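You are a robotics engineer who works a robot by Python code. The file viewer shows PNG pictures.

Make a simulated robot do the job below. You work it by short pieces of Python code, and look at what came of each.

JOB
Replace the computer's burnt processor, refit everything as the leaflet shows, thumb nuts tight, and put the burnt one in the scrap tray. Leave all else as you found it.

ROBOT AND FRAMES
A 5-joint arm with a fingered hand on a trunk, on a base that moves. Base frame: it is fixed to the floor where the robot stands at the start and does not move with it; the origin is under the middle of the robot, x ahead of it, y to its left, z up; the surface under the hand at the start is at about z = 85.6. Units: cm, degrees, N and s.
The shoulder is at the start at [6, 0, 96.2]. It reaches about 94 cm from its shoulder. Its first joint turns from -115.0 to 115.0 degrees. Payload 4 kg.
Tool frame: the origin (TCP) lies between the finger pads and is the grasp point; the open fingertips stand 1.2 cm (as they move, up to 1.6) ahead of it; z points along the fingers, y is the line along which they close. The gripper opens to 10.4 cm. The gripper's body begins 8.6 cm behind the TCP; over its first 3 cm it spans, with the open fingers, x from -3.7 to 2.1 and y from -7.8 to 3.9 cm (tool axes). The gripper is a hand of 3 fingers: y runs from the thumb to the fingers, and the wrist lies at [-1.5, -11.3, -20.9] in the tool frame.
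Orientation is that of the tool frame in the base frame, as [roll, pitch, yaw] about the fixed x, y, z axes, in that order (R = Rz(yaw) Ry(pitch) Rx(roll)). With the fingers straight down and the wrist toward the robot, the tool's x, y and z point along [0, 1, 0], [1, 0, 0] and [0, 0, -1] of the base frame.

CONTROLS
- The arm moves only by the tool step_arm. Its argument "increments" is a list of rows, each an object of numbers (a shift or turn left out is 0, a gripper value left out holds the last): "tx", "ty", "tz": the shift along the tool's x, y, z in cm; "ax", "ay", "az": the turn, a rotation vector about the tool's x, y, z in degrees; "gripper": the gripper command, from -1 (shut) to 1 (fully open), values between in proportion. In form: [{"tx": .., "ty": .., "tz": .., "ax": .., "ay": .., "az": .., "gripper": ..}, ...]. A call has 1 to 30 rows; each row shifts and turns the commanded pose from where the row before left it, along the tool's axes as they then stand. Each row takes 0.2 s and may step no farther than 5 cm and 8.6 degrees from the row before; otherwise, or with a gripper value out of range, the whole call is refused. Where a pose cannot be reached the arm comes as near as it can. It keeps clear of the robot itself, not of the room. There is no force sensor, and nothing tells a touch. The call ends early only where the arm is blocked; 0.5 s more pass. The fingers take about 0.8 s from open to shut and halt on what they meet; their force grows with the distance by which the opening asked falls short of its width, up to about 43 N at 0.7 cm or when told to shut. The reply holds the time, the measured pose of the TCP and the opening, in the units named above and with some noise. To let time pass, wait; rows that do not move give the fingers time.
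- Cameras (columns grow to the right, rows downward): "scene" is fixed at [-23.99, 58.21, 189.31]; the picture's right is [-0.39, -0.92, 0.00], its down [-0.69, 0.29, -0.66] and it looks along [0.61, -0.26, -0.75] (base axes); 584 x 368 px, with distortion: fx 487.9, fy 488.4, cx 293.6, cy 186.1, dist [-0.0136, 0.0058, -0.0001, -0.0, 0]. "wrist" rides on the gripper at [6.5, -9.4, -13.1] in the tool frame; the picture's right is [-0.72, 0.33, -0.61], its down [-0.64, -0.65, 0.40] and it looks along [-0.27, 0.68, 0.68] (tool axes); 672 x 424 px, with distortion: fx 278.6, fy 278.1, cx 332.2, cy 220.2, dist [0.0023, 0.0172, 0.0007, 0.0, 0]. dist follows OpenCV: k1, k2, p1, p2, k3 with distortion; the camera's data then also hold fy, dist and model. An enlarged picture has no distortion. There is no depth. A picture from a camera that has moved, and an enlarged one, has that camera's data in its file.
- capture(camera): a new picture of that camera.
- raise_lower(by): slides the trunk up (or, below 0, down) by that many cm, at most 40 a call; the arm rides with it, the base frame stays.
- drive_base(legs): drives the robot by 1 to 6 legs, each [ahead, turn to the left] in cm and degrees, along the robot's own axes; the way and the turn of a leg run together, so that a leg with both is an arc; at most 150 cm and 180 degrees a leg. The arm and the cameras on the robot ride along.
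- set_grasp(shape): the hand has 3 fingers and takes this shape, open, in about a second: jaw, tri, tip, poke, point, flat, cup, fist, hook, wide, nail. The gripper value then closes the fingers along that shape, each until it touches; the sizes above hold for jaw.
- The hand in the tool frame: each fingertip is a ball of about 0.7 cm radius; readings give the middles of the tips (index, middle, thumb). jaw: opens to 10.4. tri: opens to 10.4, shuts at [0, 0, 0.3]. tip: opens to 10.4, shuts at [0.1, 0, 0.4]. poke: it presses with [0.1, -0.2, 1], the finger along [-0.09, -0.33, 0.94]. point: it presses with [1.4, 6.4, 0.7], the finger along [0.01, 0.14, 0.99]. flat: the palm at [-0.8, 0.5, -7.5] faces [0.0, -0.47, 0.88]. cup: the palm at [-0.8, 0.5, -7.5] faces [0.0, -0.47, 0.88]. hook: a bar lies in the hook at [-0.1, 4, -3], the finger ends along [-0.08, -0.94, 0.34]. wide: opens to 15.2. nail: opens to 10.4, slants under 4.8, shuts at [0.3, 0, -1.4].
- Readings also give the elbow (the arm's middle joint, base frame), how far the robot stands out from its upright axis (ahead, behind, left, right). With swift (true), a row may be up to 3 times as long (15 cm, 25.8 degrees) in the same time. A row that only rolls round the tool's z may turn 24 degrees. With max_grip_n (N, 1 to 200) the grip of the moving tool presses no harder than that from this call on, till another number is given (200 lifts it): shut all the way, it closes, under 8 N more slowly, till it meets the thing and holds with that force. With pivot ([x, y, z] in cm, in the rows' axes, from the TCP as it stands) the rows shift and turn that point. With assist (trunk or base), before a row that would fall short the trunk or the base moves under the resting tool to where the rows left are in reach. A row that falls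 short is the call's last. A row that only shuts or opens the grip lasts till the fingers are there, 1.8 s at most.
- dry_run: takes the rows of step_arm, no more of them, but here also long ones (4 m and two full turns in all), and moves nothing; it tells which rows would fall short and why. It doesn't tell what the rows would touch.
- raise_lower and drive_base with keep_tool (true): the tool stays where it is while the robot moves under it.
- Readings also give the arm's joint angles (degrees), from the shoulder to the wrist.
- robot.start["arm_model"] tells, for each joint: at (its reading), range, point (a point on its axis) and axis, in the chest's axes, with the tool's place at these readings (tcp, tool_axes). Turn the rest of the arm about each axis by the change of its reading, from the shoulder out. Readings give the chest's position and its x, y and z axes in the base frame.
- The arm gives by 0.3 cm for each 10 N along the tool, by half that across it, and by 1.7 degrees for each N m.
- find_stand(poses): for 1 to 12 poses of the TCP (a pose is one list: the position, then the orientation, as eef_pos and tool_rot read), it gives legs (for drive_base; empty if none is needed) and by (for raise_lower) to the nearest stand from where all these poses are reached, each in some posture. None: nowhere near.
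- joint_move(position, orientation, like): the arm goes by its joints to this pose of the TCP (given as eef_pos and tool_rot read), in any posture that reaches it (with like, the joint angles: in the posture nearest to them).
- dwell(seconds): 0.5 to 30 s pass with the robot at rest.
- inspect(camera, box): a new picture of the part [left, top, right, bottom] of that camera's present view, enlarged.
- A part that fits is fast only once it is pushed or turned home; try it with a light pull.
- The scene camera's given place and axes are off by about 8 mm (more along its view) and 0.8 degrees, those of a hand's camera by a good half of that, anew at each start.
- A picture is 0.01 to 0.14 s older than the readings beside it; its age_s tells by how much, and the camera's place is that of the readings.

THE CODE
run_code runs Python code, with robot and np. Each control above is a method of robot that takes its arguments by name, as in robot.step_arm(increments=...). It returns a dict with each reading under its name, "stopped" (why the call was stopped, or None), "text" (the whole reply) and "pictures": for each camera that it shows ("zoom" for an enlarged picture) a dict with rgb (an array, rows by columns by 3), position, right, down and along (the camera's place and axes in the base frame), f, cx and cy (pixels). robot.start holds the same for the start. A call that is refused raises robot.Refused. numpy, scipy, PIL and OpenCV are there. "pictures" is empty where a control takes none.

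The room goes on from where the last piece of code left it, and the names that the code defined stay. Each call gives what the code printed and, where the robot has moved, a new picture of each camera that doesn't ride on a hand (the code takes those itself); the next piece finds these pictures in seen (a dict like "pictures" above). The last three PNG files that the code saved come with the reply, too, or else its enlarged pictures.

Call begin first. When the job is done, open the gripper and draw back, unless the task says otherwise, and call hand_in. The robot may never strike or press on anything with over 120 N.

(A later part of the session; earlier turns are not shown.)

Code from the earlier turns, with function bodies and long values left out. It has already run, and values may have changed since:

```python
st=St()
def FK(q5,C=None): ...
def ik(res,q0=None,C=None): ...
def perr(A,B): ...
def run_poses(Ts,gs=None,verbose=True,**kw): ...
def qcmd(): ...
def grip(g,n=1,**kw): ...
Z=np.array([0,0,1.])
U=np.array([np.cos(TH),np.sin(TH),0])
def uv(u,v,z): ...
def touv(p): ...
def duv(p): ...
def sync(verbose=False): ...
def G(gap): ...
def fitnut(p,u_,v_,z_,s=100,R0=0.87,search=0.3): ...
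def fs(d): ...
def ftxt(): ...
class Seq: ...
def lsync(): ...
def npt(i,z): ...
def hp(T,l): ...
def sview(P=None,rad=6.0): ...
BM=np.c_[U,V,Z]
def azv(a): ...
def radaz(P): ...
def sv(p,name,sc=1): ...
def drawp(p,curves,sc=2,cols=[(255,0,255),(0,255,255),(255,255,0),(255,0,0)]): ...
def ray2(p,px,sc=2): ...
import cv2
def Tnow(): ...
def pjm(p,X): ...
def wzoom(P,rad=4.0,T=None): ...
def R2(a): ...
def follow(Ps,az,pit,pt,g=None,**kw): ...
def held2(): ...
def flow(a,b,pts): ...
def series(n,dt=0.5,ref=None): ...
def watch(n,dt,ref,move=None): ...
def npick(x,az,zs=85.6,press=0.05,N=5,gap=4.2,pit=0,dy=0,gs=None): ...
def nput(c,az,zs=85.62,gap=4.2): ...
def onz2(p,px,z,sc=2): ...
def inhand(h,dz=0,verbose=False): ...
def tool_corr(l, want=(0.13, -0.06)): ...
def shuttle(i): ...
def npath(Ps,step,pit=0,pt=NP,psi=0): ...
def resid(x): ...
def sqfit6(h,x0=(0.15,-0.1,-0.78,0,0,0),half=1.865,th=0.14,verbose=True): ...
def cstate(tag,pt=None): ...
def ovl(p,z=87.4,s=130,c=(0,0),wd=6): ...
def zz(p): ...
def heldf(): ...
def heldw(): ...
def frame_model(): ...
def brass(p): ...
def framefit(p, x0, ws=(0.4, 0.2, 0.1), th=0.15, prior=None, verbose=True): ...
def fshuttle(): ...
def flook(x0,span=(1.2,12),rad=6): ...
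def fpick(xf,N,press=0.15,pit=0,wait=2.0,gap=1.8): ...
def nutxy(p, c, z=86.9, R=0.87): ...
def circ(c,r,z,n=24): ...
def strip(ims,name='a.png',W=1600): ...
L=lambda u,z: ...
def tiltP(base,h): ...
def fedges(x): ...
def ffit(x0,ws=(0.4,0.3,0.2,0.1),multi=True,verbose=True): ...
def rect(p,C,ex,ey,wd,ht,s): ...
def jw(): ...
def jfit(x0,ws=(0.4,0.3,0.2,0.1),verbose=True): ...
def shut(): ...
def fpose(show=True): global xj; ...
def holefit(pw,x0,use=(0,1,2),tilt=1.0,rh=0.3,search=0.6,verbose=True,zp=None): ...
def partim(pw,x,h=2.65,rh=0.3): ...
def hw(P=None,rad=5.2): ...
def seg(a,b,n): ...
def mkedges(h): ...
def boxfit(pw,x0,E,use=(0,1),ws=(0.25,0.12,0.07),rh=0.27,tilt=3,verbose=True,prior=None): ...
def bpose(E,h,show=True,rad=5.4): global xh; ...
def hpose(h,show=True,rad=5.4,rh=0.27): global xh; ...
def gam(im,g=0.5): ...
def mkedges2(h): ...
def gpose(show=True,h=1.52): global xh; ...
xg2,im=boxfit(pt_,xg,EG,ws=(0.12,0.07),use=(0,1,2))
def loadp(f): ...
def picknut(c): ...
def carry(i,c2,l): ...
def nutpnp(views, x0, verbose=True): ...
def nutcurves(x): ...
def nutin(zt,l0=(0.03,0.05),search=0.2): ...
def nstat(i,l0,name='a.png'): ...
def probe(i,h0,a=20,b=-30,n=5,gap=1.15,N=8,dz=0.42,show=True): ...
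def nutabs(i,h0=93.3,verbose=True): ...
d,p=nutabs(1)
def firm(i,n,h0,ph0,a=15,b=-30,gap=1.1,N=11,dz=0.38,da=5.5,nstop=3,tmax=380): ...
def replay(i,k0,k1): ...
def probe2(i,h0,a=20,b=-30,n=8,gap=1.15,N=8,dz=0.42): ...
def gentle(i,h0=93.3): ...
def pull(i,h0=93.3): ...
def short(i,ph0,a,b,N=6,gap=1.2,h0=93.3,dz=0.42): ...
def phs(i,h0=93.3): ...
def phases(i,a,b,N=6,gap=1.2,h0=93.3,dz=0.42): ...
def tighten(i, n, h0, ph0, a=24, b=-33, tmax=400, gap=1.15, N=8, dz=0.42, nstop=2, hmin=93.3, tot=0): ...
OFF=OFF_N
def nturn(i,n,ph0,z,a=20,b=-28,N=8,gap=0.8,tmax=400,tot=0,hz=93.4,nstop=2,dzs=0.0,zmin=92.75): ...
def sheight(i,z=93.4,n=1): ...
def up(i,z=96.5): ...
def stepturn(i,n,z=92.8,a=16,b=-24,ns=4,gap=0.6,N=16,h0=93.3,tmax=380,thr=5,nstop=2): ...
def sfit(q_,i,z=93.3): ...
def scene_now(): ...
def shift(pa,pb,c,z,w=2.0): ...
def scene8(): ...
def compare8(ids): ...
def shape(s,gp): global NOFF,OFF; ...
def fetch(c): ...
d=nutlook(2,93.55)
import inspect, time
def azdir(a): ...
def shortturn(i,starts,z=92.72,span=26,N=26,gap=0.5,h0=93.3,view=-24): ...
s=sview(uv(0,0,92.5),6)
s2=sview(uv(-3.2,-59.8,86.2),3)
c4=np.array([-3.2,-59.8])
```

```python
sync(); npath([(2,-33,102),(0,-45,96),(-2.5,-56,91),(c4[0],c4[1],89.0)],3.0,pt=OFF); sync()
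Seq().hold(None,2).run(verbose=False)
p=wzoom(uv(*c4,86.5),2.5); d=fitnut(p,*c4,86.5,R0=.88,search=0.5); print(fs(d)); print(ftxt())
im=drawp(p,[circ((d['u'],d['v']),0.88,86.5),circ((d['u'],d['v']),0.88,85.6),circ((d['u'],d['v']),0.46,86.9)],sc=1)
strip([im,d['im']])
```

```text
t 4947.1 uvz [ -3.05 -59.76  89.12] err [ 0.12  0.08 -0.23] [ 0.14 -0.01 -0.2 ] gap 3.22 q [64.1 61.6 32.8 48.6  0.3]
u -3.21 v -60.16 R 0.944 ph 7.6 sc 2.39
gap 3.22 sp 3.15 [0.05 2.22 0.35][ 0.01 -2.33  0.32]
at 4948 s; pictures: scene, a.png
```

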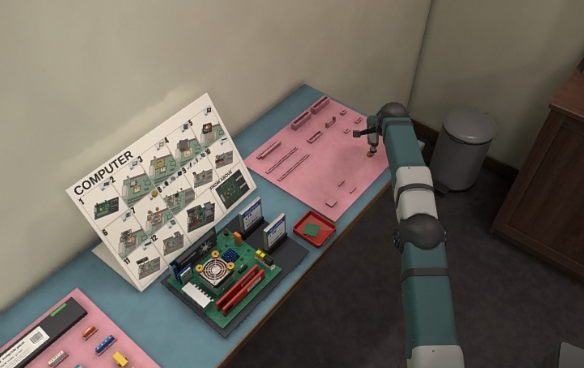

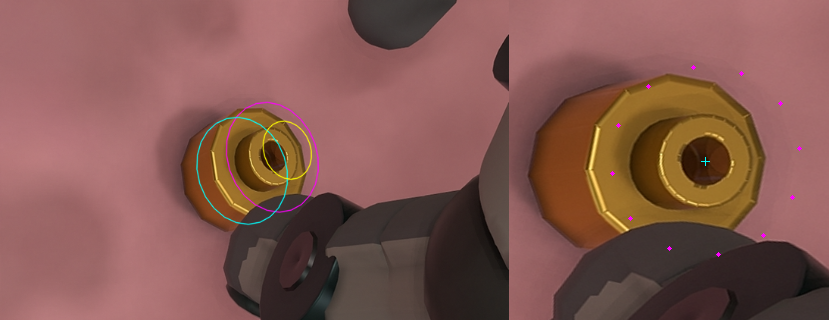

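```python
c4=np.array([-3.22,-59.87])
CB=np.array([0.03,-0.05,0.36]); EL=np.array([0.12,3.3,0.0]); EL/=np.linalg.norm(EL)
def lean_q(P,t,q,c=CB,pit=0.0):
    return ik(lambda T:np.r_[T[:3,3]+T[:3,:3]@c-P,30*(T[2,:3]@EL-np.sin(np.radians(pit))),30*(T[2,0]+np.sin(np.radians(t)))],q)
def lean(P,t,step=0.5,da=3.0,c=CB,pit=0.0,dry=False,**kw):
    P=uv(*P); P0=(st.Tc@np.r_[c,1])[:3]; t0=-np.degrees(np.arcsin(st.Tc[2,0])); p0=np.degrees(np.arcsin(st.Tc[2,:3]@EL))
    n=max(1,int(np.ceil(np.linalg.norm(P-P0)/step)),int(np.ceil(abs(t-t0)/da)),int(np.ceil(abs(pit-p0)/da))); q=qcmd(); Ts=[]
    for k in range(1,n+1):
        q,e=lean_q(P0+(P-P0)*k/n,t0+(t-t0)*k/n,q,c,p0+(pit-p0)*k/n); assert e<.02,(k,e,q); Ts.append(FK(q))
    if dry:
        T=Ts[-1]; print('q',q.round(1),'cam',hp(T,(6.5,-9.4,-13.1)).round(1),'wrist',hp(T,(-1.5,-11.3,-20.9)).round(1),'y',duv(T[:3,1])); return Ts
    return run_poses(Ts,**kw)
lean((*c4,89.5),52,dry=True); lean((*c4,86.3),52,dry=True); lean((1,-47,86.7),-20,dry=True)
print([ (j['range']) for j in robot.start['arm_model']['joints']] if 'joints' in robot.start['arm_model'] else robot.start['arm_model'])
```

```text
q [ 61.2  44.8  74.8  -1.3 -63.5] cam [-12.5 -45.2  92.4] wrist [-14.7 -43.9 103.5] y [ 1.   -0.01  0.03]
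q [ 61.2  47.3  75.8  -4.9 -63.5] cam [-12.5 -45.2  89.2] wrist [-14.7 -43.9 100.3] y [ 1.   -0.01  0.03]
q [56.5 42.6 73.7 22.9 31.6] cam [ -1.3 -38.  101.7] wrist [-11.4 -40.4 106.3] y [ 0.4  -0.92 -0.01]
{'at': [0.72, -2.45, 0.0, 105.63, 0.0, 39.82, -0.59], 'range': [[-112.0, 112.0], [-18.0, 155.0], [0.0, 0.0], [2.0, 147.0], [0.0, 0.0], [-115.0, 115.0], [-172.0, 172.0]], 'point': [[6.0, -0.01, -9.99], [6.0, -0.01, 0.01], [5.56, 0.0, 10.18], [8.28, -0.04, 34.07], [20.18, -0.19, 35.12], [43.66, -0.48, 29.62], [47.87, -0.54, 24.03]], 'axis': [[0.0, 0.0001, -1.0], [0.0126, 0.9999, 0.0001], [0.0, 0.0, 0.0], [0.0126, 0.9999, 0.0001], [0.0, 0.0, 0.0], [0.0126, 0.9999, 0.0001], [0.6017, -0.0075, -0.7987]], 'slides': [False, False, False, False, False, False, False], 'tcp': [55.01, 0.85, 8.69], 'tool_axes': [[0.0043, 1.0, -0.0061], [1.0, -0.0043, -0.0001], [-0.0001, -0.0061, -1.0]]}
at 4948 s; pictures: none, as the robot has not moved
```

```python
sync(); lean((*c4,89.8),0,step=0.5); lean((*c4,89.5),52,da=3.0); sync(); lean((*c4,88.0),52,step=0.5); sync()
Seq().hold(None,2).run(verbose=False)
def ballsuv(T=None):
    T=Tnow() if T is None else T
    f=np.array(st.r['fingertips']); return hp(T,f[0]),hp(T,f[2])
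def nutdraw(p,c,z0=85.6): return drawp(p,[circ(c,0.88,z0+0.9),circ(c,0.88,z0),circ(c,0.46,z0+1.3)],sc=1)
w=wzoom(uv(*c4,86.8),3.0); s=sview(uv(c4[0]-3,c4[1]+6,88),12); print(ballsuv())
strip([nutdraw(w,c4),s])
```

```text
t 4948.3 uvz [ -3.26 -59.77  90.  ] err [-0.05  0.15 -0.16] [-0.08 -0.07 -0.25] gap 3.22 q [64.3 61.7 31.2 50.   0.1]
t 4952.2 uvz [ -3.3  -59.5   89.91] err [-0.13  0.1   0.16] [-0.1   0.05 -0.03] gap 3.22 q [ 61.2  44.5  75.3  -1.4 -63.6]
t 4953.1 uvz [ -3.05 -59.57  88.27] err [0.12 0.03 0.02] [ 0.1  -0.09  0.04] gap 3.22 q [ 61.1  45.8  75.4  -2.9 -63.5]
(array([ -0.88, -59.85,  88.07]), array([ -5.43, -59.81,  87.99]))
at 4954 s; pictures: scene, a.png
```

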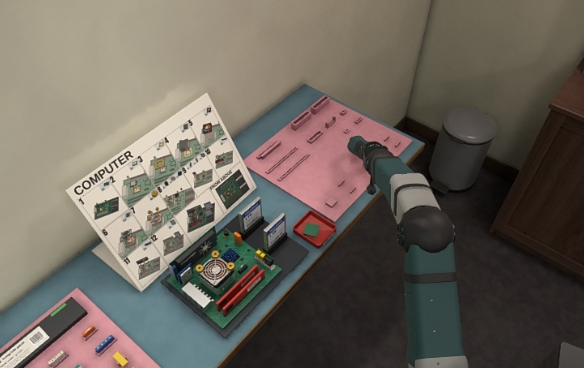

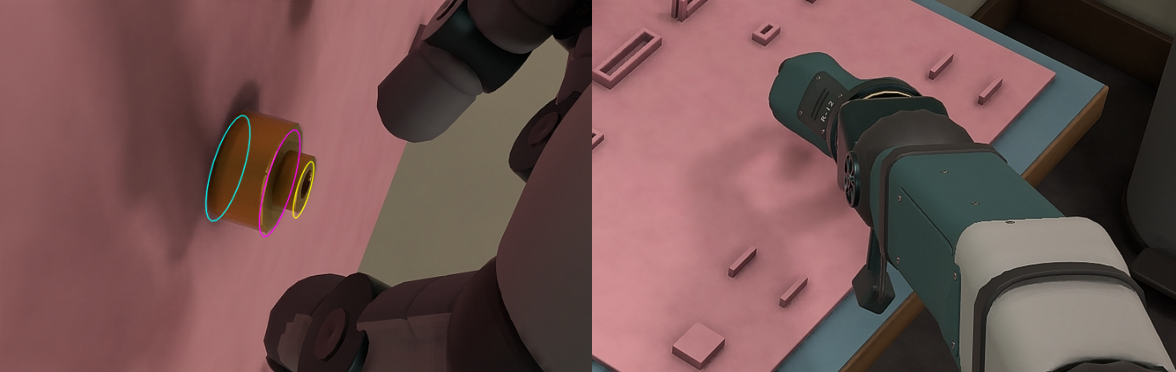

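```python
lean((*c4,86.9),52,step=0.3); sync(); Seq().hold(None,1).run(verbose=False)
w1=wzoom(uv(*c4,86.3),2.6); print(ballsuv())
lean((*c4,86.33),52,step=0.2); sync(); Seq().hold(None,2).run()
w2=wzoom(uv(*c4,86.3),2.6); print(ballsuv(),ftxt())
strip([nutdraw(w1,c4),nutdraw(w2,c4)])
```

```text
t 4954.9 uvz [ -3.17 -59.68  87.13] err [ 0.01 -0.08 -0.02] [ 0.1  -0.09  0.04] gap 3.22 q [ 61.2  46.8  75.7  -4.1 -63.5]
(array([ -0.93, -59.9 ,  86.95]), array([ -5.48, -59.86,  86.87]))
t 4956.0 uvz [ -3.31 -59.68  86.6 ] err [-0.14 -0.07  0.02] [ 0.    0.04 -0.02] gap 3.22 q [ 61.2  47.1  76.1  -4.8 -63.6]
t 4956.6 uvz [ -3.34 -59.67  86.6 ] err [-0.16 -0.06  0.02] [ 0.02  0.1  -0.11] gap 2.93 q [ 61.3  47.1  76.1  -4.8 -63.6]
(array([ -1.04, -59.91,  86.4 ]), array([ -5.59, -59.92,  86.35])) gap 2.93 sp 3.15 [0.05 2.22 0.35][-0.05 -2.33  0.34]
at 4957 s; pictures: scene, a.png
```

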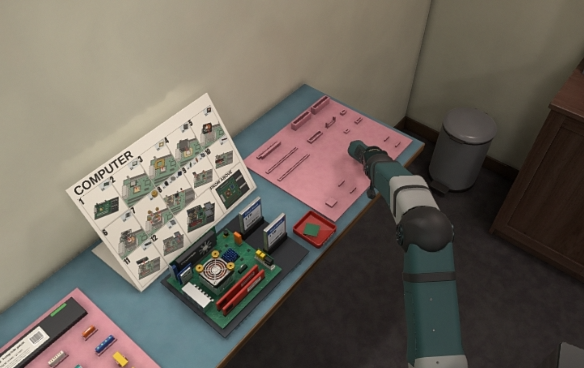

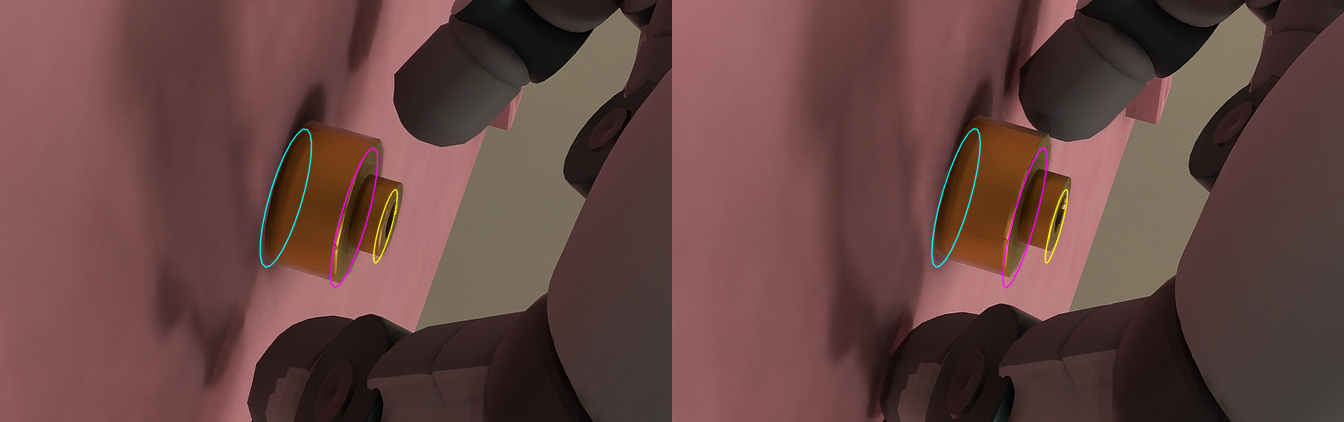

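```python
c4b=np.array([-3.08,-59.80])
lean((*c4b,86.34),52,step=0.2); sync()
grip(G(2.3),3,max_grip_n=4); w1=wzoom(uv(*c4,86.3),2.6); print(ballsuv(),ftxt())
grip(G(1.3),5); w2=wzoom(uv(*c4,86.3),2.6); print(ballsuv(),ftxt())
lean((*c4b,87.0),52,step=0.15); sync(); w3=wzoom(uv(*c4,86.9),2.6); print(ballsuv(),ftxt())
strip([nutdraw(w1,c4),w2,w3])
```

```text
t 4957.3 uvz [ -3.25 -59.56  86.55] err [-0.22 -0.03 -0.04] [ 0.   0.1 -0.1] gap 3.11 q [ 61.1  47.1  76.1  -4.8 -63.6]
t 4958.8 uvz [ -3.22 -59.46  86.66] err [-0.18  0.06  0.07] [ 0.1   0.03 -0.03] gap 2.18 q [ 61.1  47.1  76.1  -4.8 -63.5]
(array([ -1.32, -59.75,  86.27]), array([ -5.03, -59.78,  86.44])) gap 2.18 sp 2.31 [0.18 1.8  0.44][-0.08 -1.9   0.32]
t 4960.3 uvz [ -3.25 -59.47  86.63] err [-0.21  0.06  0.04] [ 0.1   0.03 -0.03] gap 1.65 q [ 61.1  47.1  76.1  -4.8 -63.5]
(array([ -1.87, -59.82,  86.41]), array([ -4.73, -59.78,  86.52])) gap 1.65 sp 1.46 [0.   1.27 0.39][-0.15 -1.58  0.26]
t 4961.6 uvz [ -2.9  -59.56  87.23] err [ 0.13 -0.03 -0.02] [0.2  0.03 0.07] gap 1.65 q [ 61.   46.8  75.5  -4.  -63.4]
(array([ -1.53, -59.88,  87.02]), array([ -4.44, -59.75,  86.98])) gap 1.65 sp 1.51 [0.   1.41 0.41][ 0.03 -1.5   0.31]
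at 4962 s; pictures: scene, a.png
```

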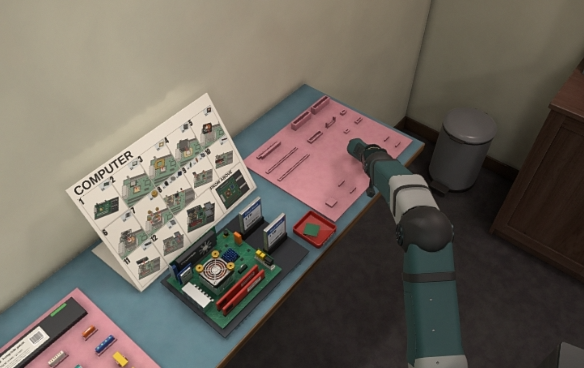

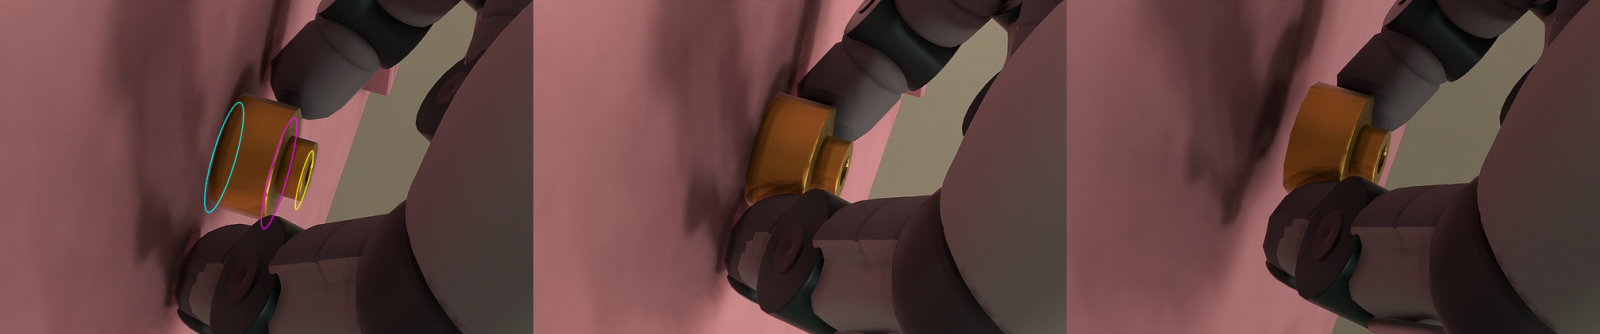

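```python
ws=[]
for P_,t_ in (((-3.0,-59.0,87.15),30),((-2.6,-58.0,87.15),5),((-2.2,-57.0,87.15),-20)):
    lean(P_,t_,da=2.0,step=0.3); sync(); ws.append(wzoom(uv(*P_),2.4)); print(ftxt())
s=sview(uv(*P_),3.5)
strip(ws+[s])
```

```text
t 4964.4 uvz [ -2.99 -58.93  87.52] err [-0.07 -0.07  0.04] [ 0.    0.   -0.01] gap 1.45 q [ 61.5  51.   58.9  23.  -43.1]
gap 1.45 sp 1.42 [0.13 1.32 0.41][-0.16 -1.48  0.36]
t 4967.4 uvz [ -2.58 -58.12  87.46] err [-0.02 -0.09 -0.05] [-0.22 -0.1   0.16] gap 1.31 q [62.6 58.5 41.4 42.6 -8.4]
gap 1.31 sp 1.42 [-0.03  1.31  0.4 ][-0.19 -1.5   0.24]
t 4970.4 uvz [ -2.34 -57.2   87.47] err [-0.01 -0.11 -0.01] [-0.08  0.08  0.09] gap 1.37 q [63.6 51.2 57.5 30.6 31.5]
gap 1.37 sp 1.42 [-0.03  1.31  0.4 ][-0.19 -1.5   0.24]
at 4970 s; pictures: scene, a.png
```

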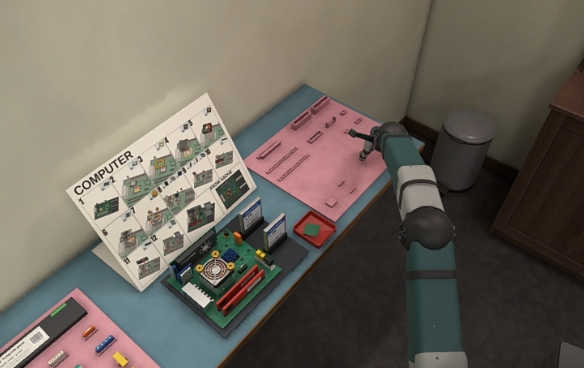

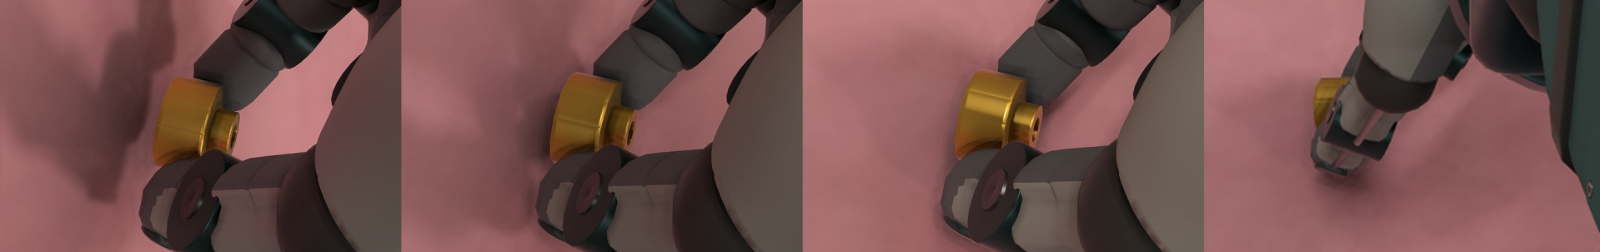

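```python
w=wzoom(uv(*P_),1.8); sv(w,'a.png',2); print(w['rgb'].shape)
```

```text
(422, 672, 3)
at 4970 s; pictures: a.png
```

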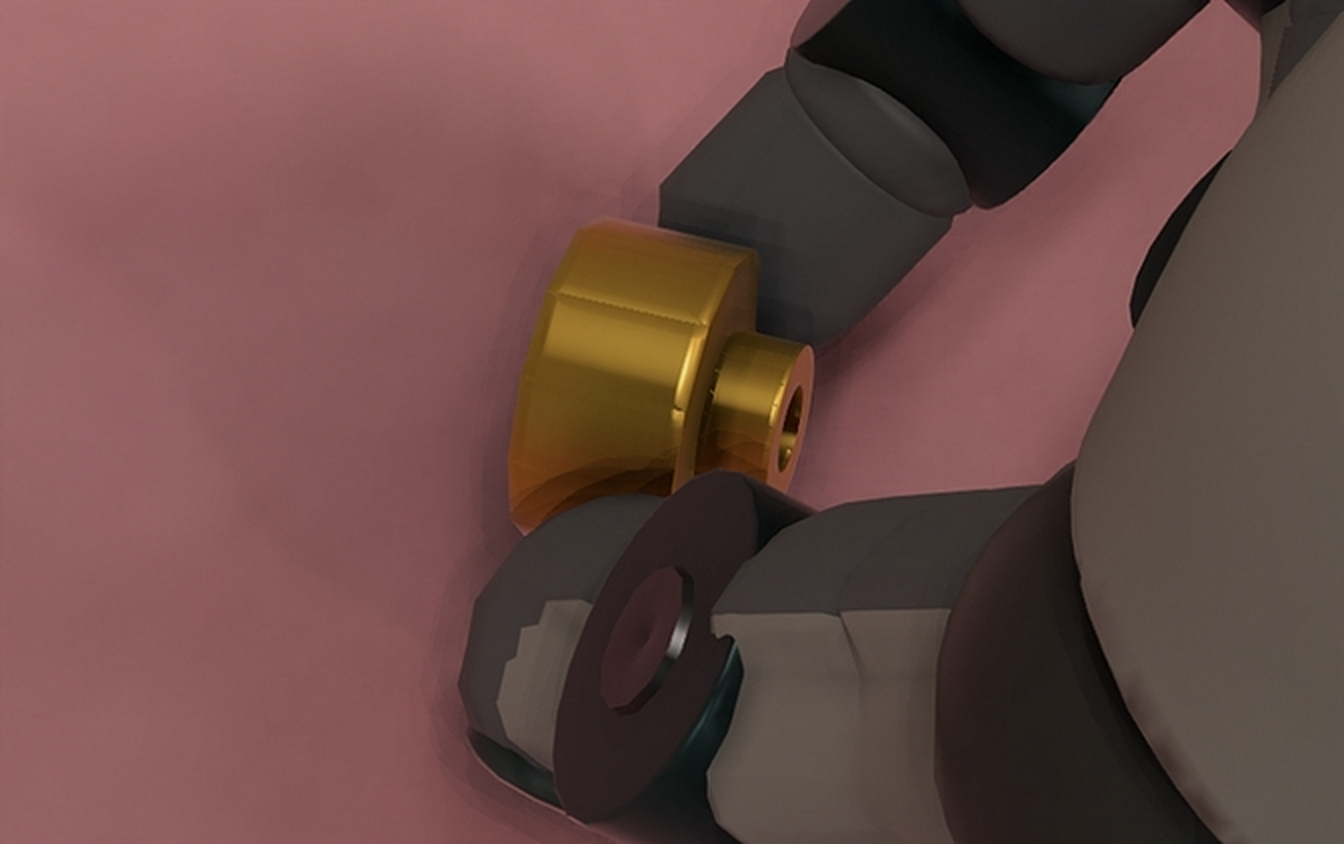

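```python
def axis_from(p,px,slope,ratio):
    o,d=ray2(p,px,2); d=d/np.linalg.norm(d)
    e=np.array(p['right'])*np.cos(np.radians(slope))+np.array(p['down'])*np.sin(np.radians(slope)); e-=d*(e@d); e/=np.linalg.norm(e)
    return e*np.sqrt(1-ratio**2)-d*ratio
def nutax(c,a,ph=0):
    # c: middle of the rim (base frame), a: toward the collar
    a=np.array(a)/np.linalg.norm(a); e1=np.cross(a,Z if abs(a[2])<0.9 else U); e1/=np.linalg.norm(e1); e2=np.cross(a,e1); t=np.radians(np.arange(0,361,15)+ph)
    ring=lambda r,lv:c+a*lv+r*(np.outer(np.cos(t),e1)+np.outer(np.sin(t),e2))
    return [ring(0.88,-0.45),ring(0.88,0.45),ring(0.46,0.85),ring(0.23,0.85)]
a_=axis_from(w,(791,427),11.7,0.27); print('axis uvz',duv(a_),'tool',(st.Tc[:3,:3].T@a_).round(2),'from vertical',np.degrees(np.arccos(a_[2])))
o,d=ray2(w,(791,427),2); d/=np.linalg.norm(d)
# depth: the axis passes through the pinch point
Pp=(Tnow()@np.r_[-0.1,-0.1,0.33,1])[:3]; x=np.linalg.lstsq(np.c_[d,-a_],Pp-o,rcond=None)[0]; E=o+d*x[0]; print(x,np.linalg.norm(E-Pp-a_*x[1]))
cn=E-a_*0.85; print('centre',touv(cn),'tool',(np.linalg.inv(Tnow())@np.r_[cn,1])[:3].round(2))
s=sview(cn,2.5)
strip([drawp(w,nutax(cn,a_),sc=1),drawp(s,nutax(cn,a_),sc=1)])
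```

```text
axis uvz [-0.85 -0.27  0.45] tool [-0.68  0.01 -0.73] from vertical 63.08421740847527
[18.09  0.46] 0.1301264617754823
centre [ -1.94 -57.05  87.03] tool [0.22 0.   0.57]
at 4970 s; pictures: a.png
```

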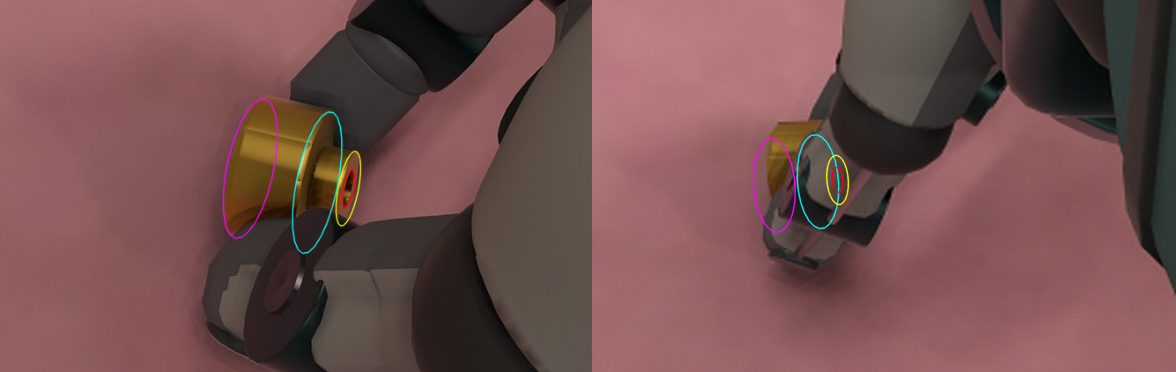

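```python
c5=np.array([0.5,-51.5])
lean((*c5,87.25),-26,da=1.5,step=0.5); sync(); w1=wzoom(uv(*c5,87),2.2); print(ftxt())
lean((*c5,86.5),-26,step=0.1); sync(); Seq().hold(None,1).run(verbose=False); w2=wzoom(uv(*c5,86.5),2.2); print(ftxt(),ballsuv())
strip([w1,w2,sview(uv(*c5,86.5),2.5)])
```

```text
t 4973.4 uvz [  0.22 -51.78  87.65] err [-0.11 -0.18  0.09] [-0.33  0.12  0.2 ] gap 1.37 q [59.5 45.3 69.6 21.7 39.3]
gap 1.37 sp 1.42 [-0.03  1.31  0.4 ][-0.19 -1.5   0.24]
t 4975.0 uvz [  0.3  -51.62  86.92] err [-0.03 -0.02  0.11] [-0.24  0.15  0.23] gap 1.37 q [59.5 45.5 70.4 20.7 39.3]
gap 1.37 sp 1.42 [-0.03  1.31  0.4 ][-0.19 -1.5   0.24] (array([  0.8 , -52.83,  86.5 ]), array([ -0.12, -50.16,  86.62]))
at 4975 s; pictures: scene, a.png
```

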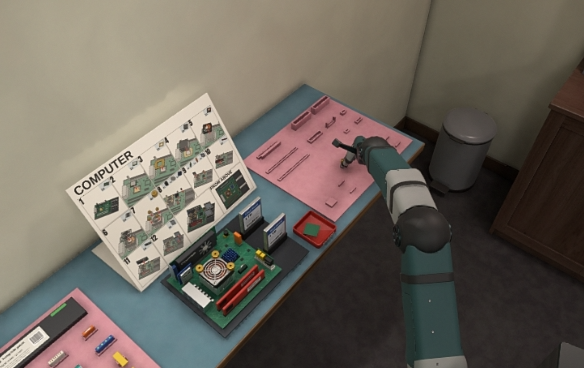

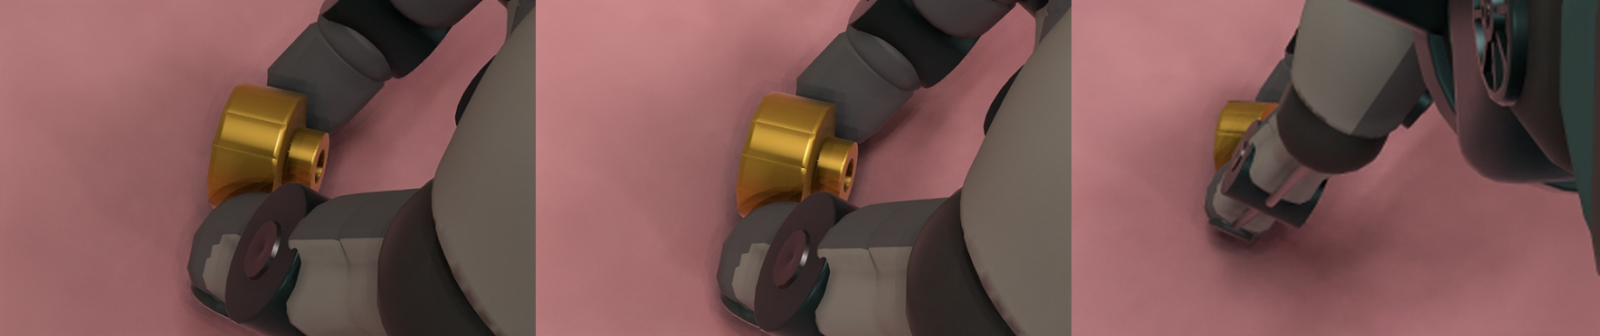

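```python
c5b=c5+0.3*np.array([-0.95,-0.31])
lean((*c5b,86.42),-29,da=1.0,step=0.1); sync(); Seq().hold(None,1).run(verbose=False); w1=wzoom(uv(*c5,86.5),2.2); print(ftxt(),ballsuv())
grip(G(2.0),3); grip(G(3.1),3); w2=wzoom(uv(*c5,86.5),2.2)
lean((*c5b,89.0),-29,step=0.4); lean((*c5b,89.5),0,da=3); sync(); Seq().hold(None,1).run(verbose=False)
w=wzoom(uv(*c5,86.5),2.2); s=sview(uv(*c5,86.5),2.5)
strip([w1,w2,w,s])
```

```text
t 4976.6 uvz [  0.02 -51.87  86.79] err [-0.01 -0.18  0.07] [ 0.08 -0.19 -0.2 ] gap 1.32 q [59.9 44.7 73.2 17.2 43.6]
gap 1.45 sp 1.38 [0.12 1.23 0.38][ 0.08 -1.55  0.27] (array([  0.52, -52.96,  86.43]), array([ -0.13, -50.26,  86.55]))
t 4978.6 uvz [  0.01 -51.86  86.76] err [ 0.05 -0.1   0.09] [-0.02 -0.19 -0.16] gap 2.11 q [59.9 44.6 73.3 17.1 43.6]
t 4979.9 uvz [  0.   -51.81  86.9 ] err [ 0.04 -0.05  0.23] [-0.04 -0.09 -0.16] gap 3.17 q [59.9 44.6 73.3 17.  43.5]
t 4981.7 uvz [  0.12 -51.82  89.25] err [ 0.09 -0.13 -0.05] [ 0.06 -0.09 -0.19] gap 2.93 q [59.8 42.9 72.  20.2 43.6]
t 4984.2 uvz [  0.3  -51.61  89.9 ] err [0.07 0.04 0.04] [ 0.07  0.07 -0.14] gap 2.93 q [58.1 50.6 51.9 40.5  0.2]
at 4984 s; pictures: scene, a.png
```

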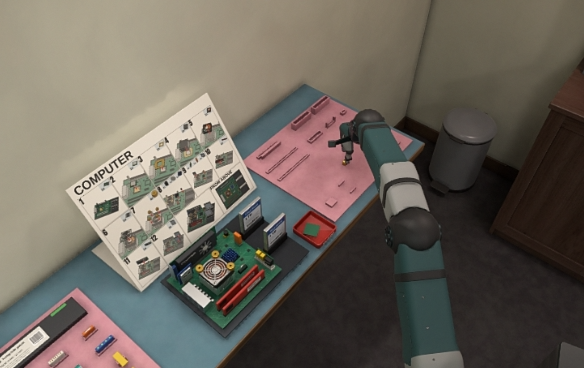

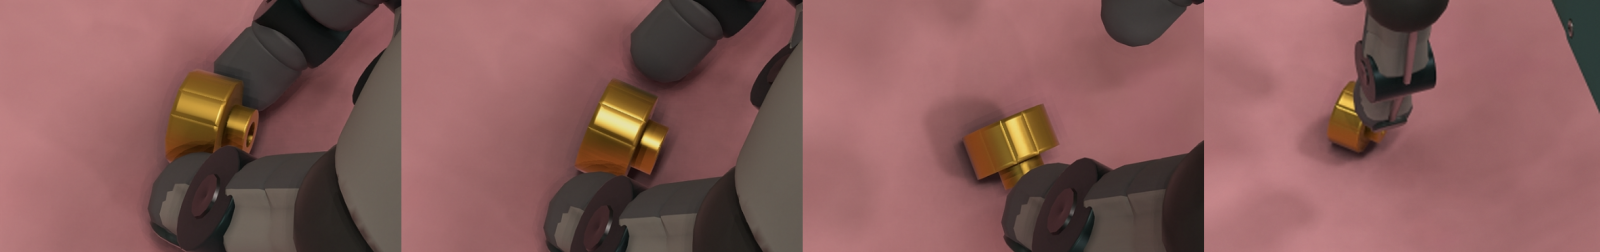

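```python
def nutsil(p,c,a,sc=0.5):
    H,W=p['rgb'].shape[:2]; m=np.zeros((int(H*sc*2),int(W*sc*2)),np.uint8)
    a=np.array(a)/np.linalg.norm(a); e1=np.cross(a,Z if abs(a[2])<0.9 else U); e1/=np.linalg.norm(e1); e2=np.cross(a,e1); t=np.radians(np.arange(0,360,15))
    ring=lambda r,lv:c+a*lv+r*(np.outer(np.cos(t),e1)+np.outer(np.sin(t),e2))
    for pts in (np.vstack([ring(0.88,-0.43),ring(0.88,0.43)]),np.vstack([ring(0.46,0.4),ring(0.46,0.85)])):
        px=(pjm(p,pts)+0.5)*sc*2-0.5; cv2.fillConvexPoly(m,cv2.convexHull(np.round(px*16).astype(np.int32)),255,cv2.LINE_AA,4)
    return cv2.resize(m,(int(W*sc),int(H*sc)),interpolation=cv2.INTER_AREA)/255.
def goldmask(p,sc=0.5):
    H,W=p['rgb'].shape[:2]; f=cv2.resize(p['rgb'],(int(W*sc),int(H*sc)),interpolation=cv2.INTER_AREA).astype(float)+3
    g=np.clip(((f[...,1]-f[...,2])/f[...,0]-0.1)/0.12,0,1)*(f[...,0]>35); pink=(f[...,0]-f[...,1])/f[...,0]>0.22
    return g,np.maximum(g>0.3,pink)*1.0
def sidefit(p,c0,az0):
    g,val=goldmask(p)
    f=lambda x:(((nutsil(p,uv(x[0],x[1],86.47),azv(x[2]*50))-g)**2)*val).sum()
    from scipy.optimize import minimize
    best=min((minimize(f,[*c0,(az0+k)/50],method='Nelder-Mead',options=dict(initial_simplex=np.array([*c0,(az0+k)/50])+np.vstack([np.zeros(3),np.eye(3)*0.3]),xatol=0.004,fatol=0.2)) for k in (-25,0,25)),key=lambda r:r.fun)
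    x=best.x; az=x[2]*50; print('centre %.2f %.2f collar az %.1f (radial %+.1f) res %.0f of %.0f'%(x[0],x[1],az,(az-radaz(x[:2])+180)%360-180,best.fun,g.sum()))
    return x[:2],az,drawp(p,nutax(uv(x[0],x[1],86.47),azv(az)),sc=1)
cs,azs,im=sidefit(w,c5b,-165)
strip([im,drawp(s,nutax(uv(*cs,86.47),azv(azs)),sc=1)])
```

```text
centre 0.25 -51.65 collar az -169.4 (radial -126.3) res 111 of 3222
at 4984 s; pictures: a.png
```

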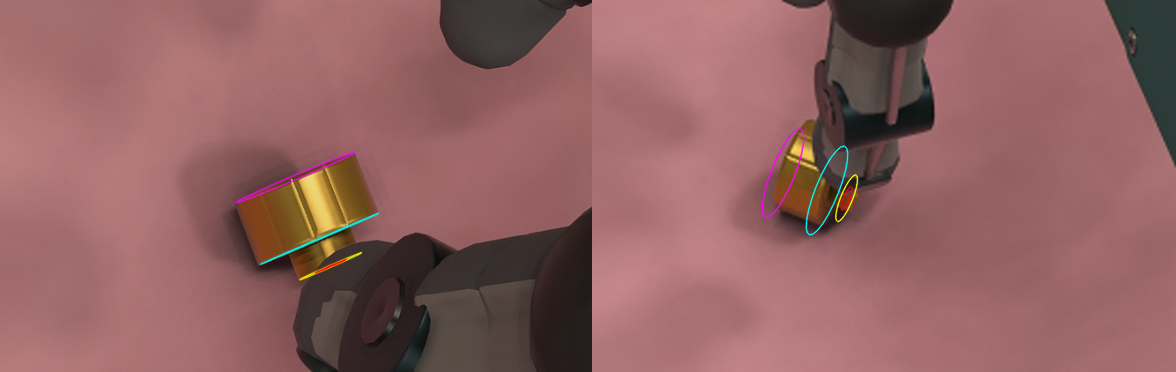

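```python
from scipy.optimize import brentq
def yaz(T): 
    d=duv(T[:3,:3]@EL) if False else BM.T@(T[:3,:3]@EL); return np.degrees(np.arctan2(d[1],d[0]))
def lean_for(P,az):
    q0=qcmd()
    def f(t):
        q=q0
        t0=-np.degrees(np.arcsin(st.Tc[2,0]))
        for tt in np.linspace(t0,t,4)[1:]: q,e=lean_q(uv(*P),tt,q)
        return yaz(FK(q))-az
    return brentq(f,-55,55,xtol=0.2)
def sidelook(c,az,t=None):
    Seq().hold(None,1).run(verbose=False); w=wzoom(uv(*c,86.5),2.2); return sidefit(w,c,az)
def yawstroke(c,az,dpsi=24):
    t0=lean_for((*c,86.5),az+90); t1=lean_for((*c,86.5),az+90+dpsi); print('lean %.1f -> %.1f'%(t0,t1))
    sync(); z0=hp(st.Tc,CB)[2]
    lean((*c,max(z0,86.55) if z0<87 else 88.3),t0,da=3,verbose=False); lean((*c,86.55),t0,step=0.35,verbose=False); sync()
    c_,az_,im0=sidelook(c,az); cc=c_+0.03*np.array([np.cos(np.radians(az)),np.sin(np.radians(az))])
    if np.linalg.norm(c_-c)>0.5: cc=c
    lean((*cc,86.53),t0,step=0.2,verbose=False)
    grip(G(2.2),2,max_grip_n=4,verbose=False); grip(G(1.3),4,verbose=False); print(ftxt())
    lean((*cc,86.68),t1,da=2,verbose=False); sync(); w1=wzoom(uv(*c,86.5),2.2); print(ftxt())
    grip(G(2.0),3,verbose=False); grip(G(3.1),3,verbose=False); sync()
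    c2,az2,im=sidelook(cc,az+dpsi); strip([im0,w1,im]); return c2,az2
cs,azs=yawstroke(cs,azs)
```

```text
lean -32.8 -> -10.3
centre 0.25 -51.66 collar az -168.7 (radial -125.6) res 145 of 4268
gap 1.63 sp 1.41 [0.05 1.39 0.36][ 0.04 -1.42  0.3 ]
gap 1.63 sp 1.41 [0.05 1.39 0.36][ 0.04 -1.42  0.3 ]
centre 0.03 -51.77 collar az -148.0 (radial -104.7) res 316 of 4296
at 4997 s; pictures: scene, a.png
```

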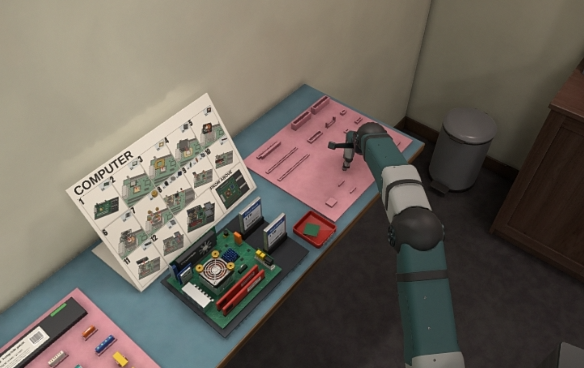

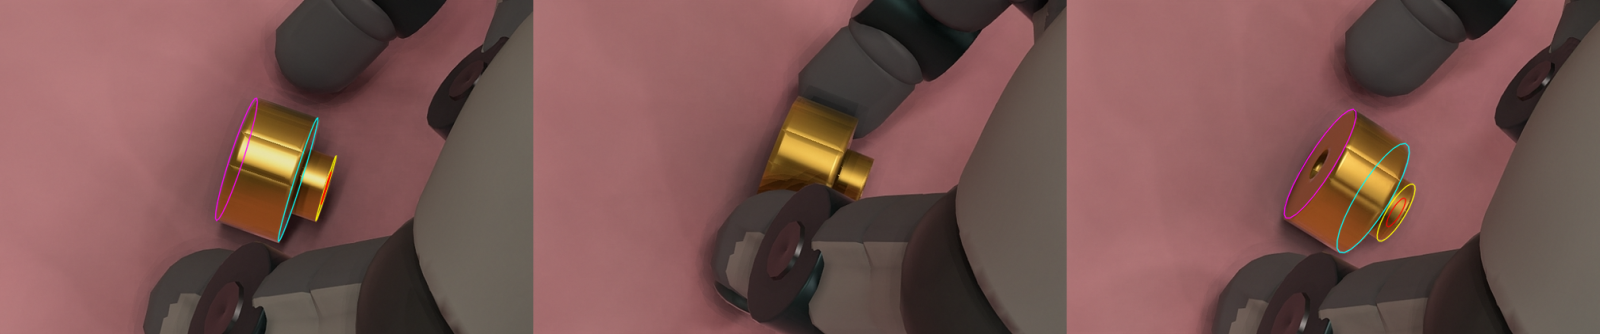

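```python
cs,azs=yawstroke(cs,azs,26)
import shutil; shutil.copy('a.png','b.png')
if -100<(azs-radaz(cs))<-65: cs,azs=yawstroke(cs,azs,24)
```

```text
lean -12.2 -> 6.6
centre 0.05 -51.80 collar az -147.9 (radial -104.6) res 354 of 4301
gap 1.90 sp 1.61 [0.04 1.48 0.34][ 0.01 -1.52  0.14]
gap 1.90 sp 1.61 [0.04 1.48 0.34][ 0.01 -1.52  0.14]
centre -0.14 -52.15 collar az -122.9 (radial -79.3) res 140 of 5241
lean 6.1 -> 27.2
centre -0.13 -52.22 collar az -123.9 (radial -80.3) res 146 of 5285
gap 1.88 sp 1.58 [0.13 1.43 0.26][-0.03 -1.54  0.19]
gap 2.02 sp 1.49 [-0.03  1.35  0.29][-0.03 -1.54  0.19]
centre -0.08 -52.59 collar az -99.6 (radial -55.8) res 140 of 5643
at 5016 s; pictures: scene, b.png, a.png
```

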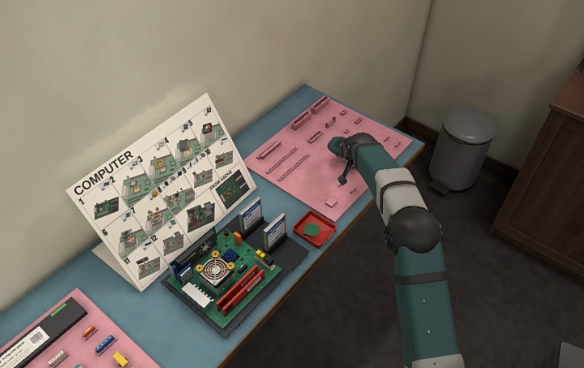

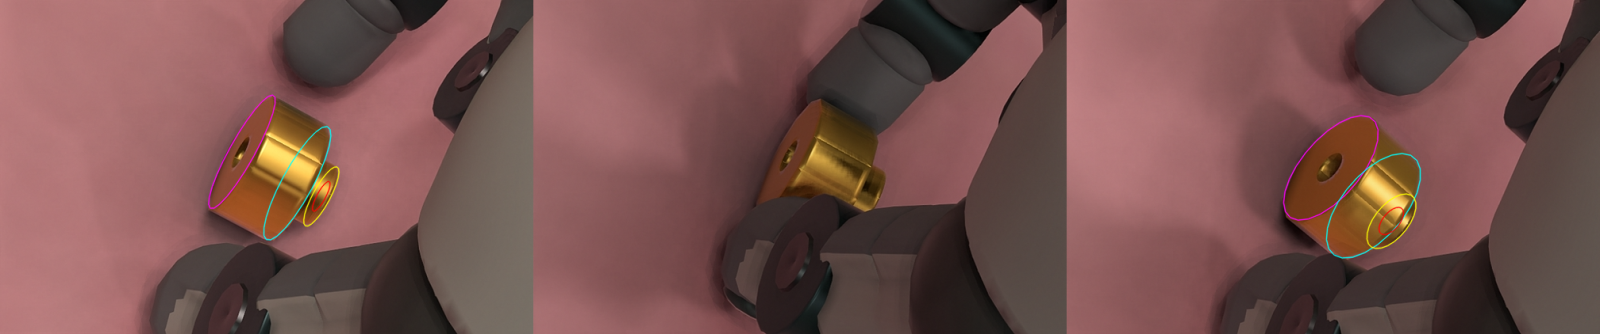

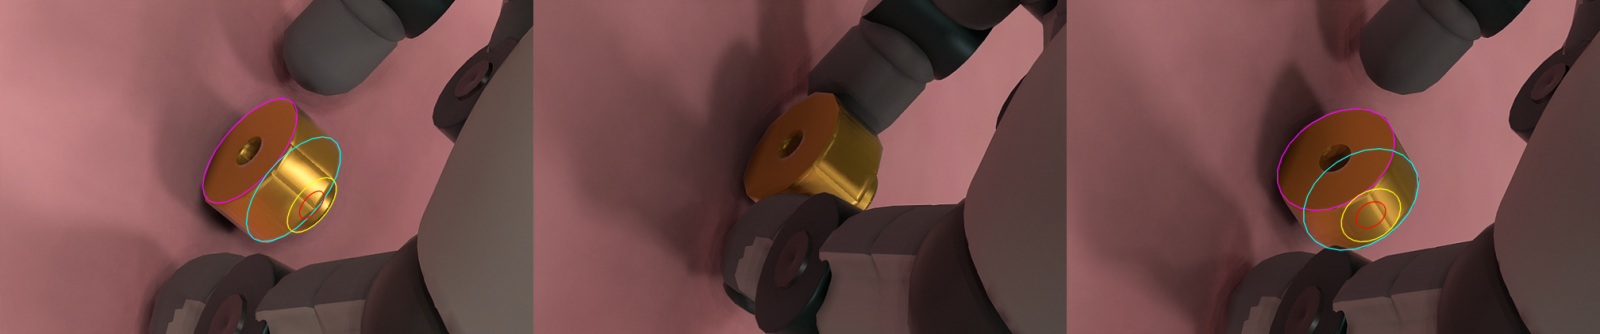

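```python
t0=lean_for((*cs,86.5),azs+90); print(t0)
sync(); lean((*cs,86.55),t0,step=0.25,verbose=False); sync()
c_,az_,im0=sidelook(cs,azs); cc=c_-0.0*np.array([np.cos(np.radians(azs)),np.sin(np.radians(azs))])
assert np.linalg.norm(c_-cs)<0.4
lean((*cc,86.47),t0,step=0.2,verbose=False)
grip(G(2.2),2,max_grip_n=5,verbose=False); grip(G(1.25),5,verbose=False); print(ftxt()); w1=wzoom(uv(*cc,86.5),2.2)
lean((*cc,87.1),t0,step=0.15,verbose=False); sync(); print(ftxt())
lean((*cc,87.1),-12,da=2,verbose=False); sync(); w2=wzoom(uv(*cc,87.0),2.2); print(ftxt())
lean((*cc,87.1),-52,da=2); sync(); w3=wzoom(uv(*cc,87.0),2.2); print(ftxt())
s=sview(uv(*cc,87),3.0)
strip([im0,w1,w2],'b.png'); strip([w3,s])
```

```text
26.671825753496755
centre -0.02 -52.61 collar az -99.1 (radial -55.3) res 132 of 5777
gap 1.57 sp 1.44 [-0.03  1.44  0.4 ][ 0.08 -1.4   0.28]
gap 1.64 sp 1.48 [-0.03  1.44  0.4 ][-0.03 -1.43  0.15]
gap 1.64 sp 1.48 [-0.03  1.44  0.4 ][-0.03 -1.43  0.15]
t 5030.6 uvz [ -0.4  -52.55  87.21] err [-0.07  0.1  -0.09] [ 0.22  0.18 -0.08] gap 1.5 q [60.8 41.8 87.6 -8.6 66.2]
gap 1.50 sp 1.41 [-0.03  1.44  0.4 ][-0.09 -1.37  0.28]
at 5031 s; pictures: scene, b.png, a.png
```

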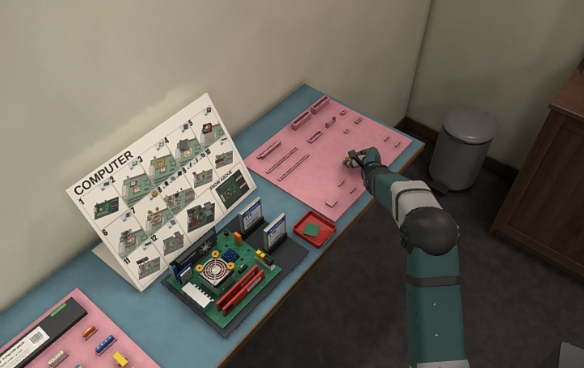

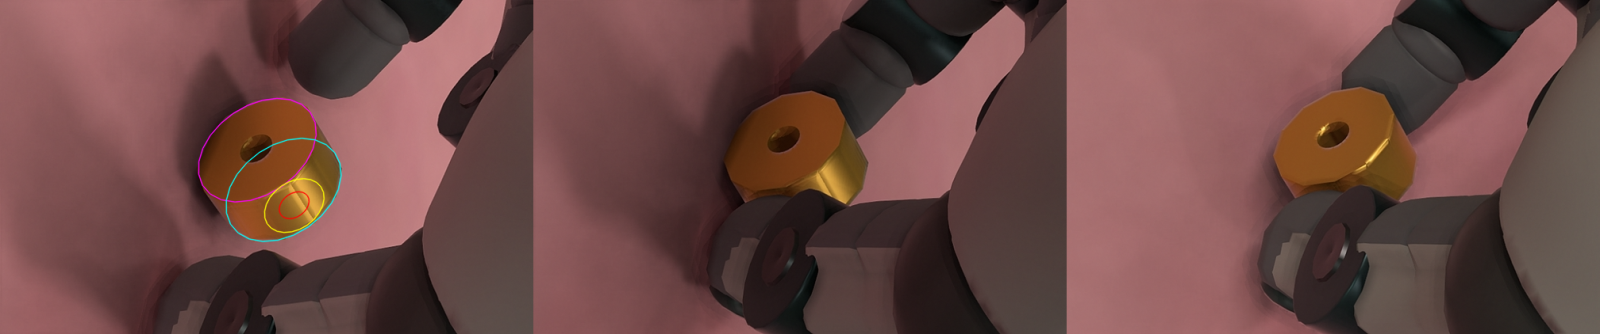

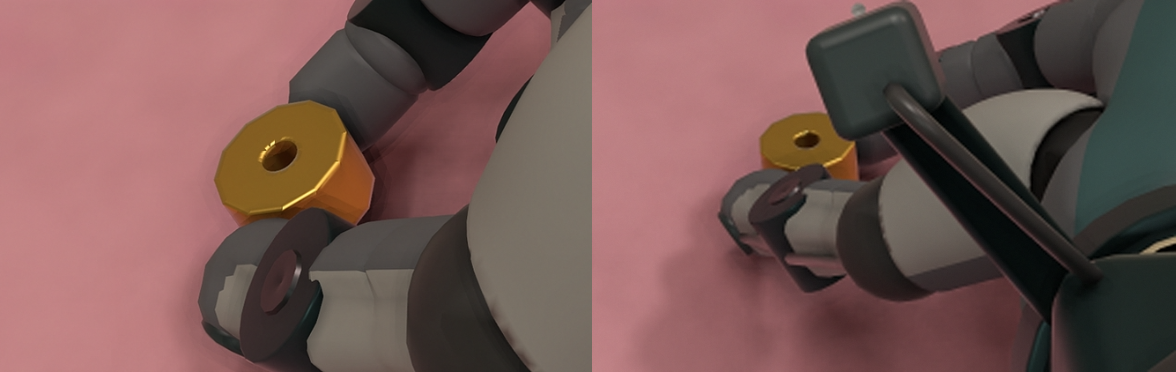

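```python
lean((*cc,86.95),-57,da=1.5,verbose=False); lean((*cc,86.45),-57,step=0.1); sync(); Seq().hold(None,1).run(); w1=wzoom(uv(*cc,86.5),2.2); print(ftxt(),ballsuv())
s1=sview(uv(*cc,86.5),3.0)
grip(G(1.9),3,verbose=False); grip(G(3.1),3,verbose=False); w2=wzoom(uv(*cc,86.5),2.2); print(ftxt())
strip([w1,s1,w2])
```

```text
t 5033.2 uvz [ -0.23 -52.63  86.53] err [ 0.11  0.02 -0.09] [ 0.01  0.1  -0.01] gap 1.52 q [ 60.7  43.   89.8 -15.7  70.1]
t 5033.5 uvz [ -0.23 -52.63  86.52] err [ 0.09 -0.   -0.09] [ 0.    0.09 -0.01] gap 1.52 q [ 60.7  43.   89.8 -15.7  70.1]
gap 1.52 sp 1.42 [-0.03  1.44  0.4 ][ 0.02 -1.38  0.29] (array([ -0.07, -54.08,  86.28]), array([  0.08, -51.26,  86.47]))
gap 3.59 sp 3.64 [0.02 2.63 0.39][-0.06 -2.41  0.3 ]
at 5036 s; pictures: scene, a.png
```

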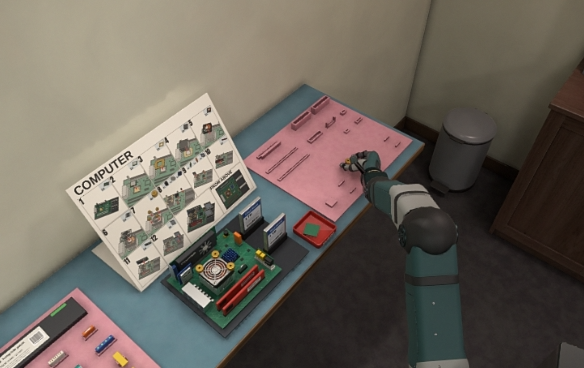

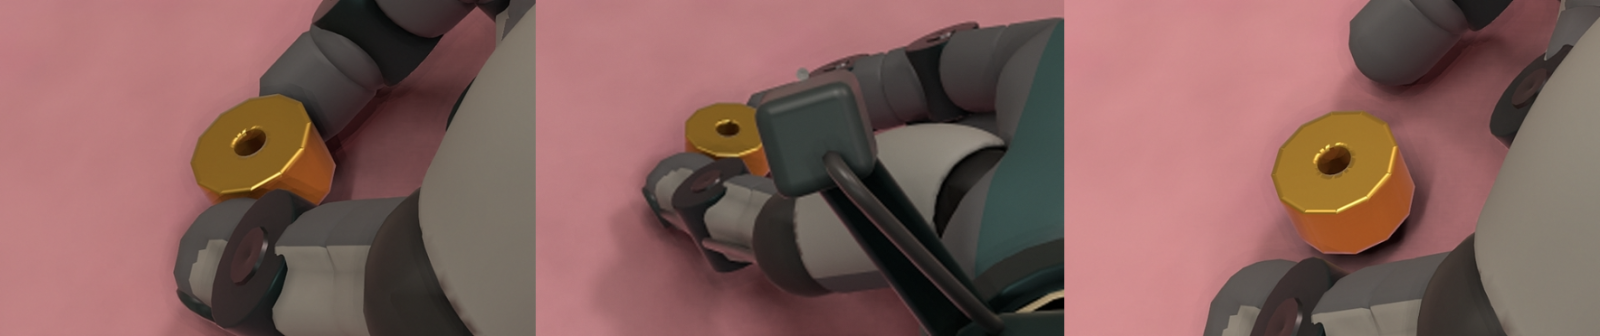

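```python
sync(); lean((*cc,89.6),-57,step=0.4,verbose=False); lean((*cc,90.0),0,da=3,verbose=False); sync()
grip(G(3.0),2,verbose=False); npath([(*cc,90.0)],1,pt=OFF); sync(); Seq().hold(None,1).run(verbose=False)
p=wzoom(uv(*cc,86.9),2.5); d=fitnut(p,*cc,86.9,R0=.88,search=0.5); print(fs(d)); c6=(d['u'],d['v'])
strip([drawp(p,[circ(c6,0.88,86.9),circ(c6,0.88,86.0),circ(c6,0.46,85.6)],sc=1),d['im'],sview(uv(*cc,86.5),2.5)])
```

```text
t 5043.1 uvz [ -0.04 -52.66  90.27] err [-0.05 -0.01 -0.08] [ 0.21 -0.06 -0.16] gap 3.02 q [58.8 51.5 49.8 41.6  0.1]
u -0.17 v -52.67 R 0.851 ph 17.9 sc 4.12
at 5043 s; pictures: scene, a.png
```

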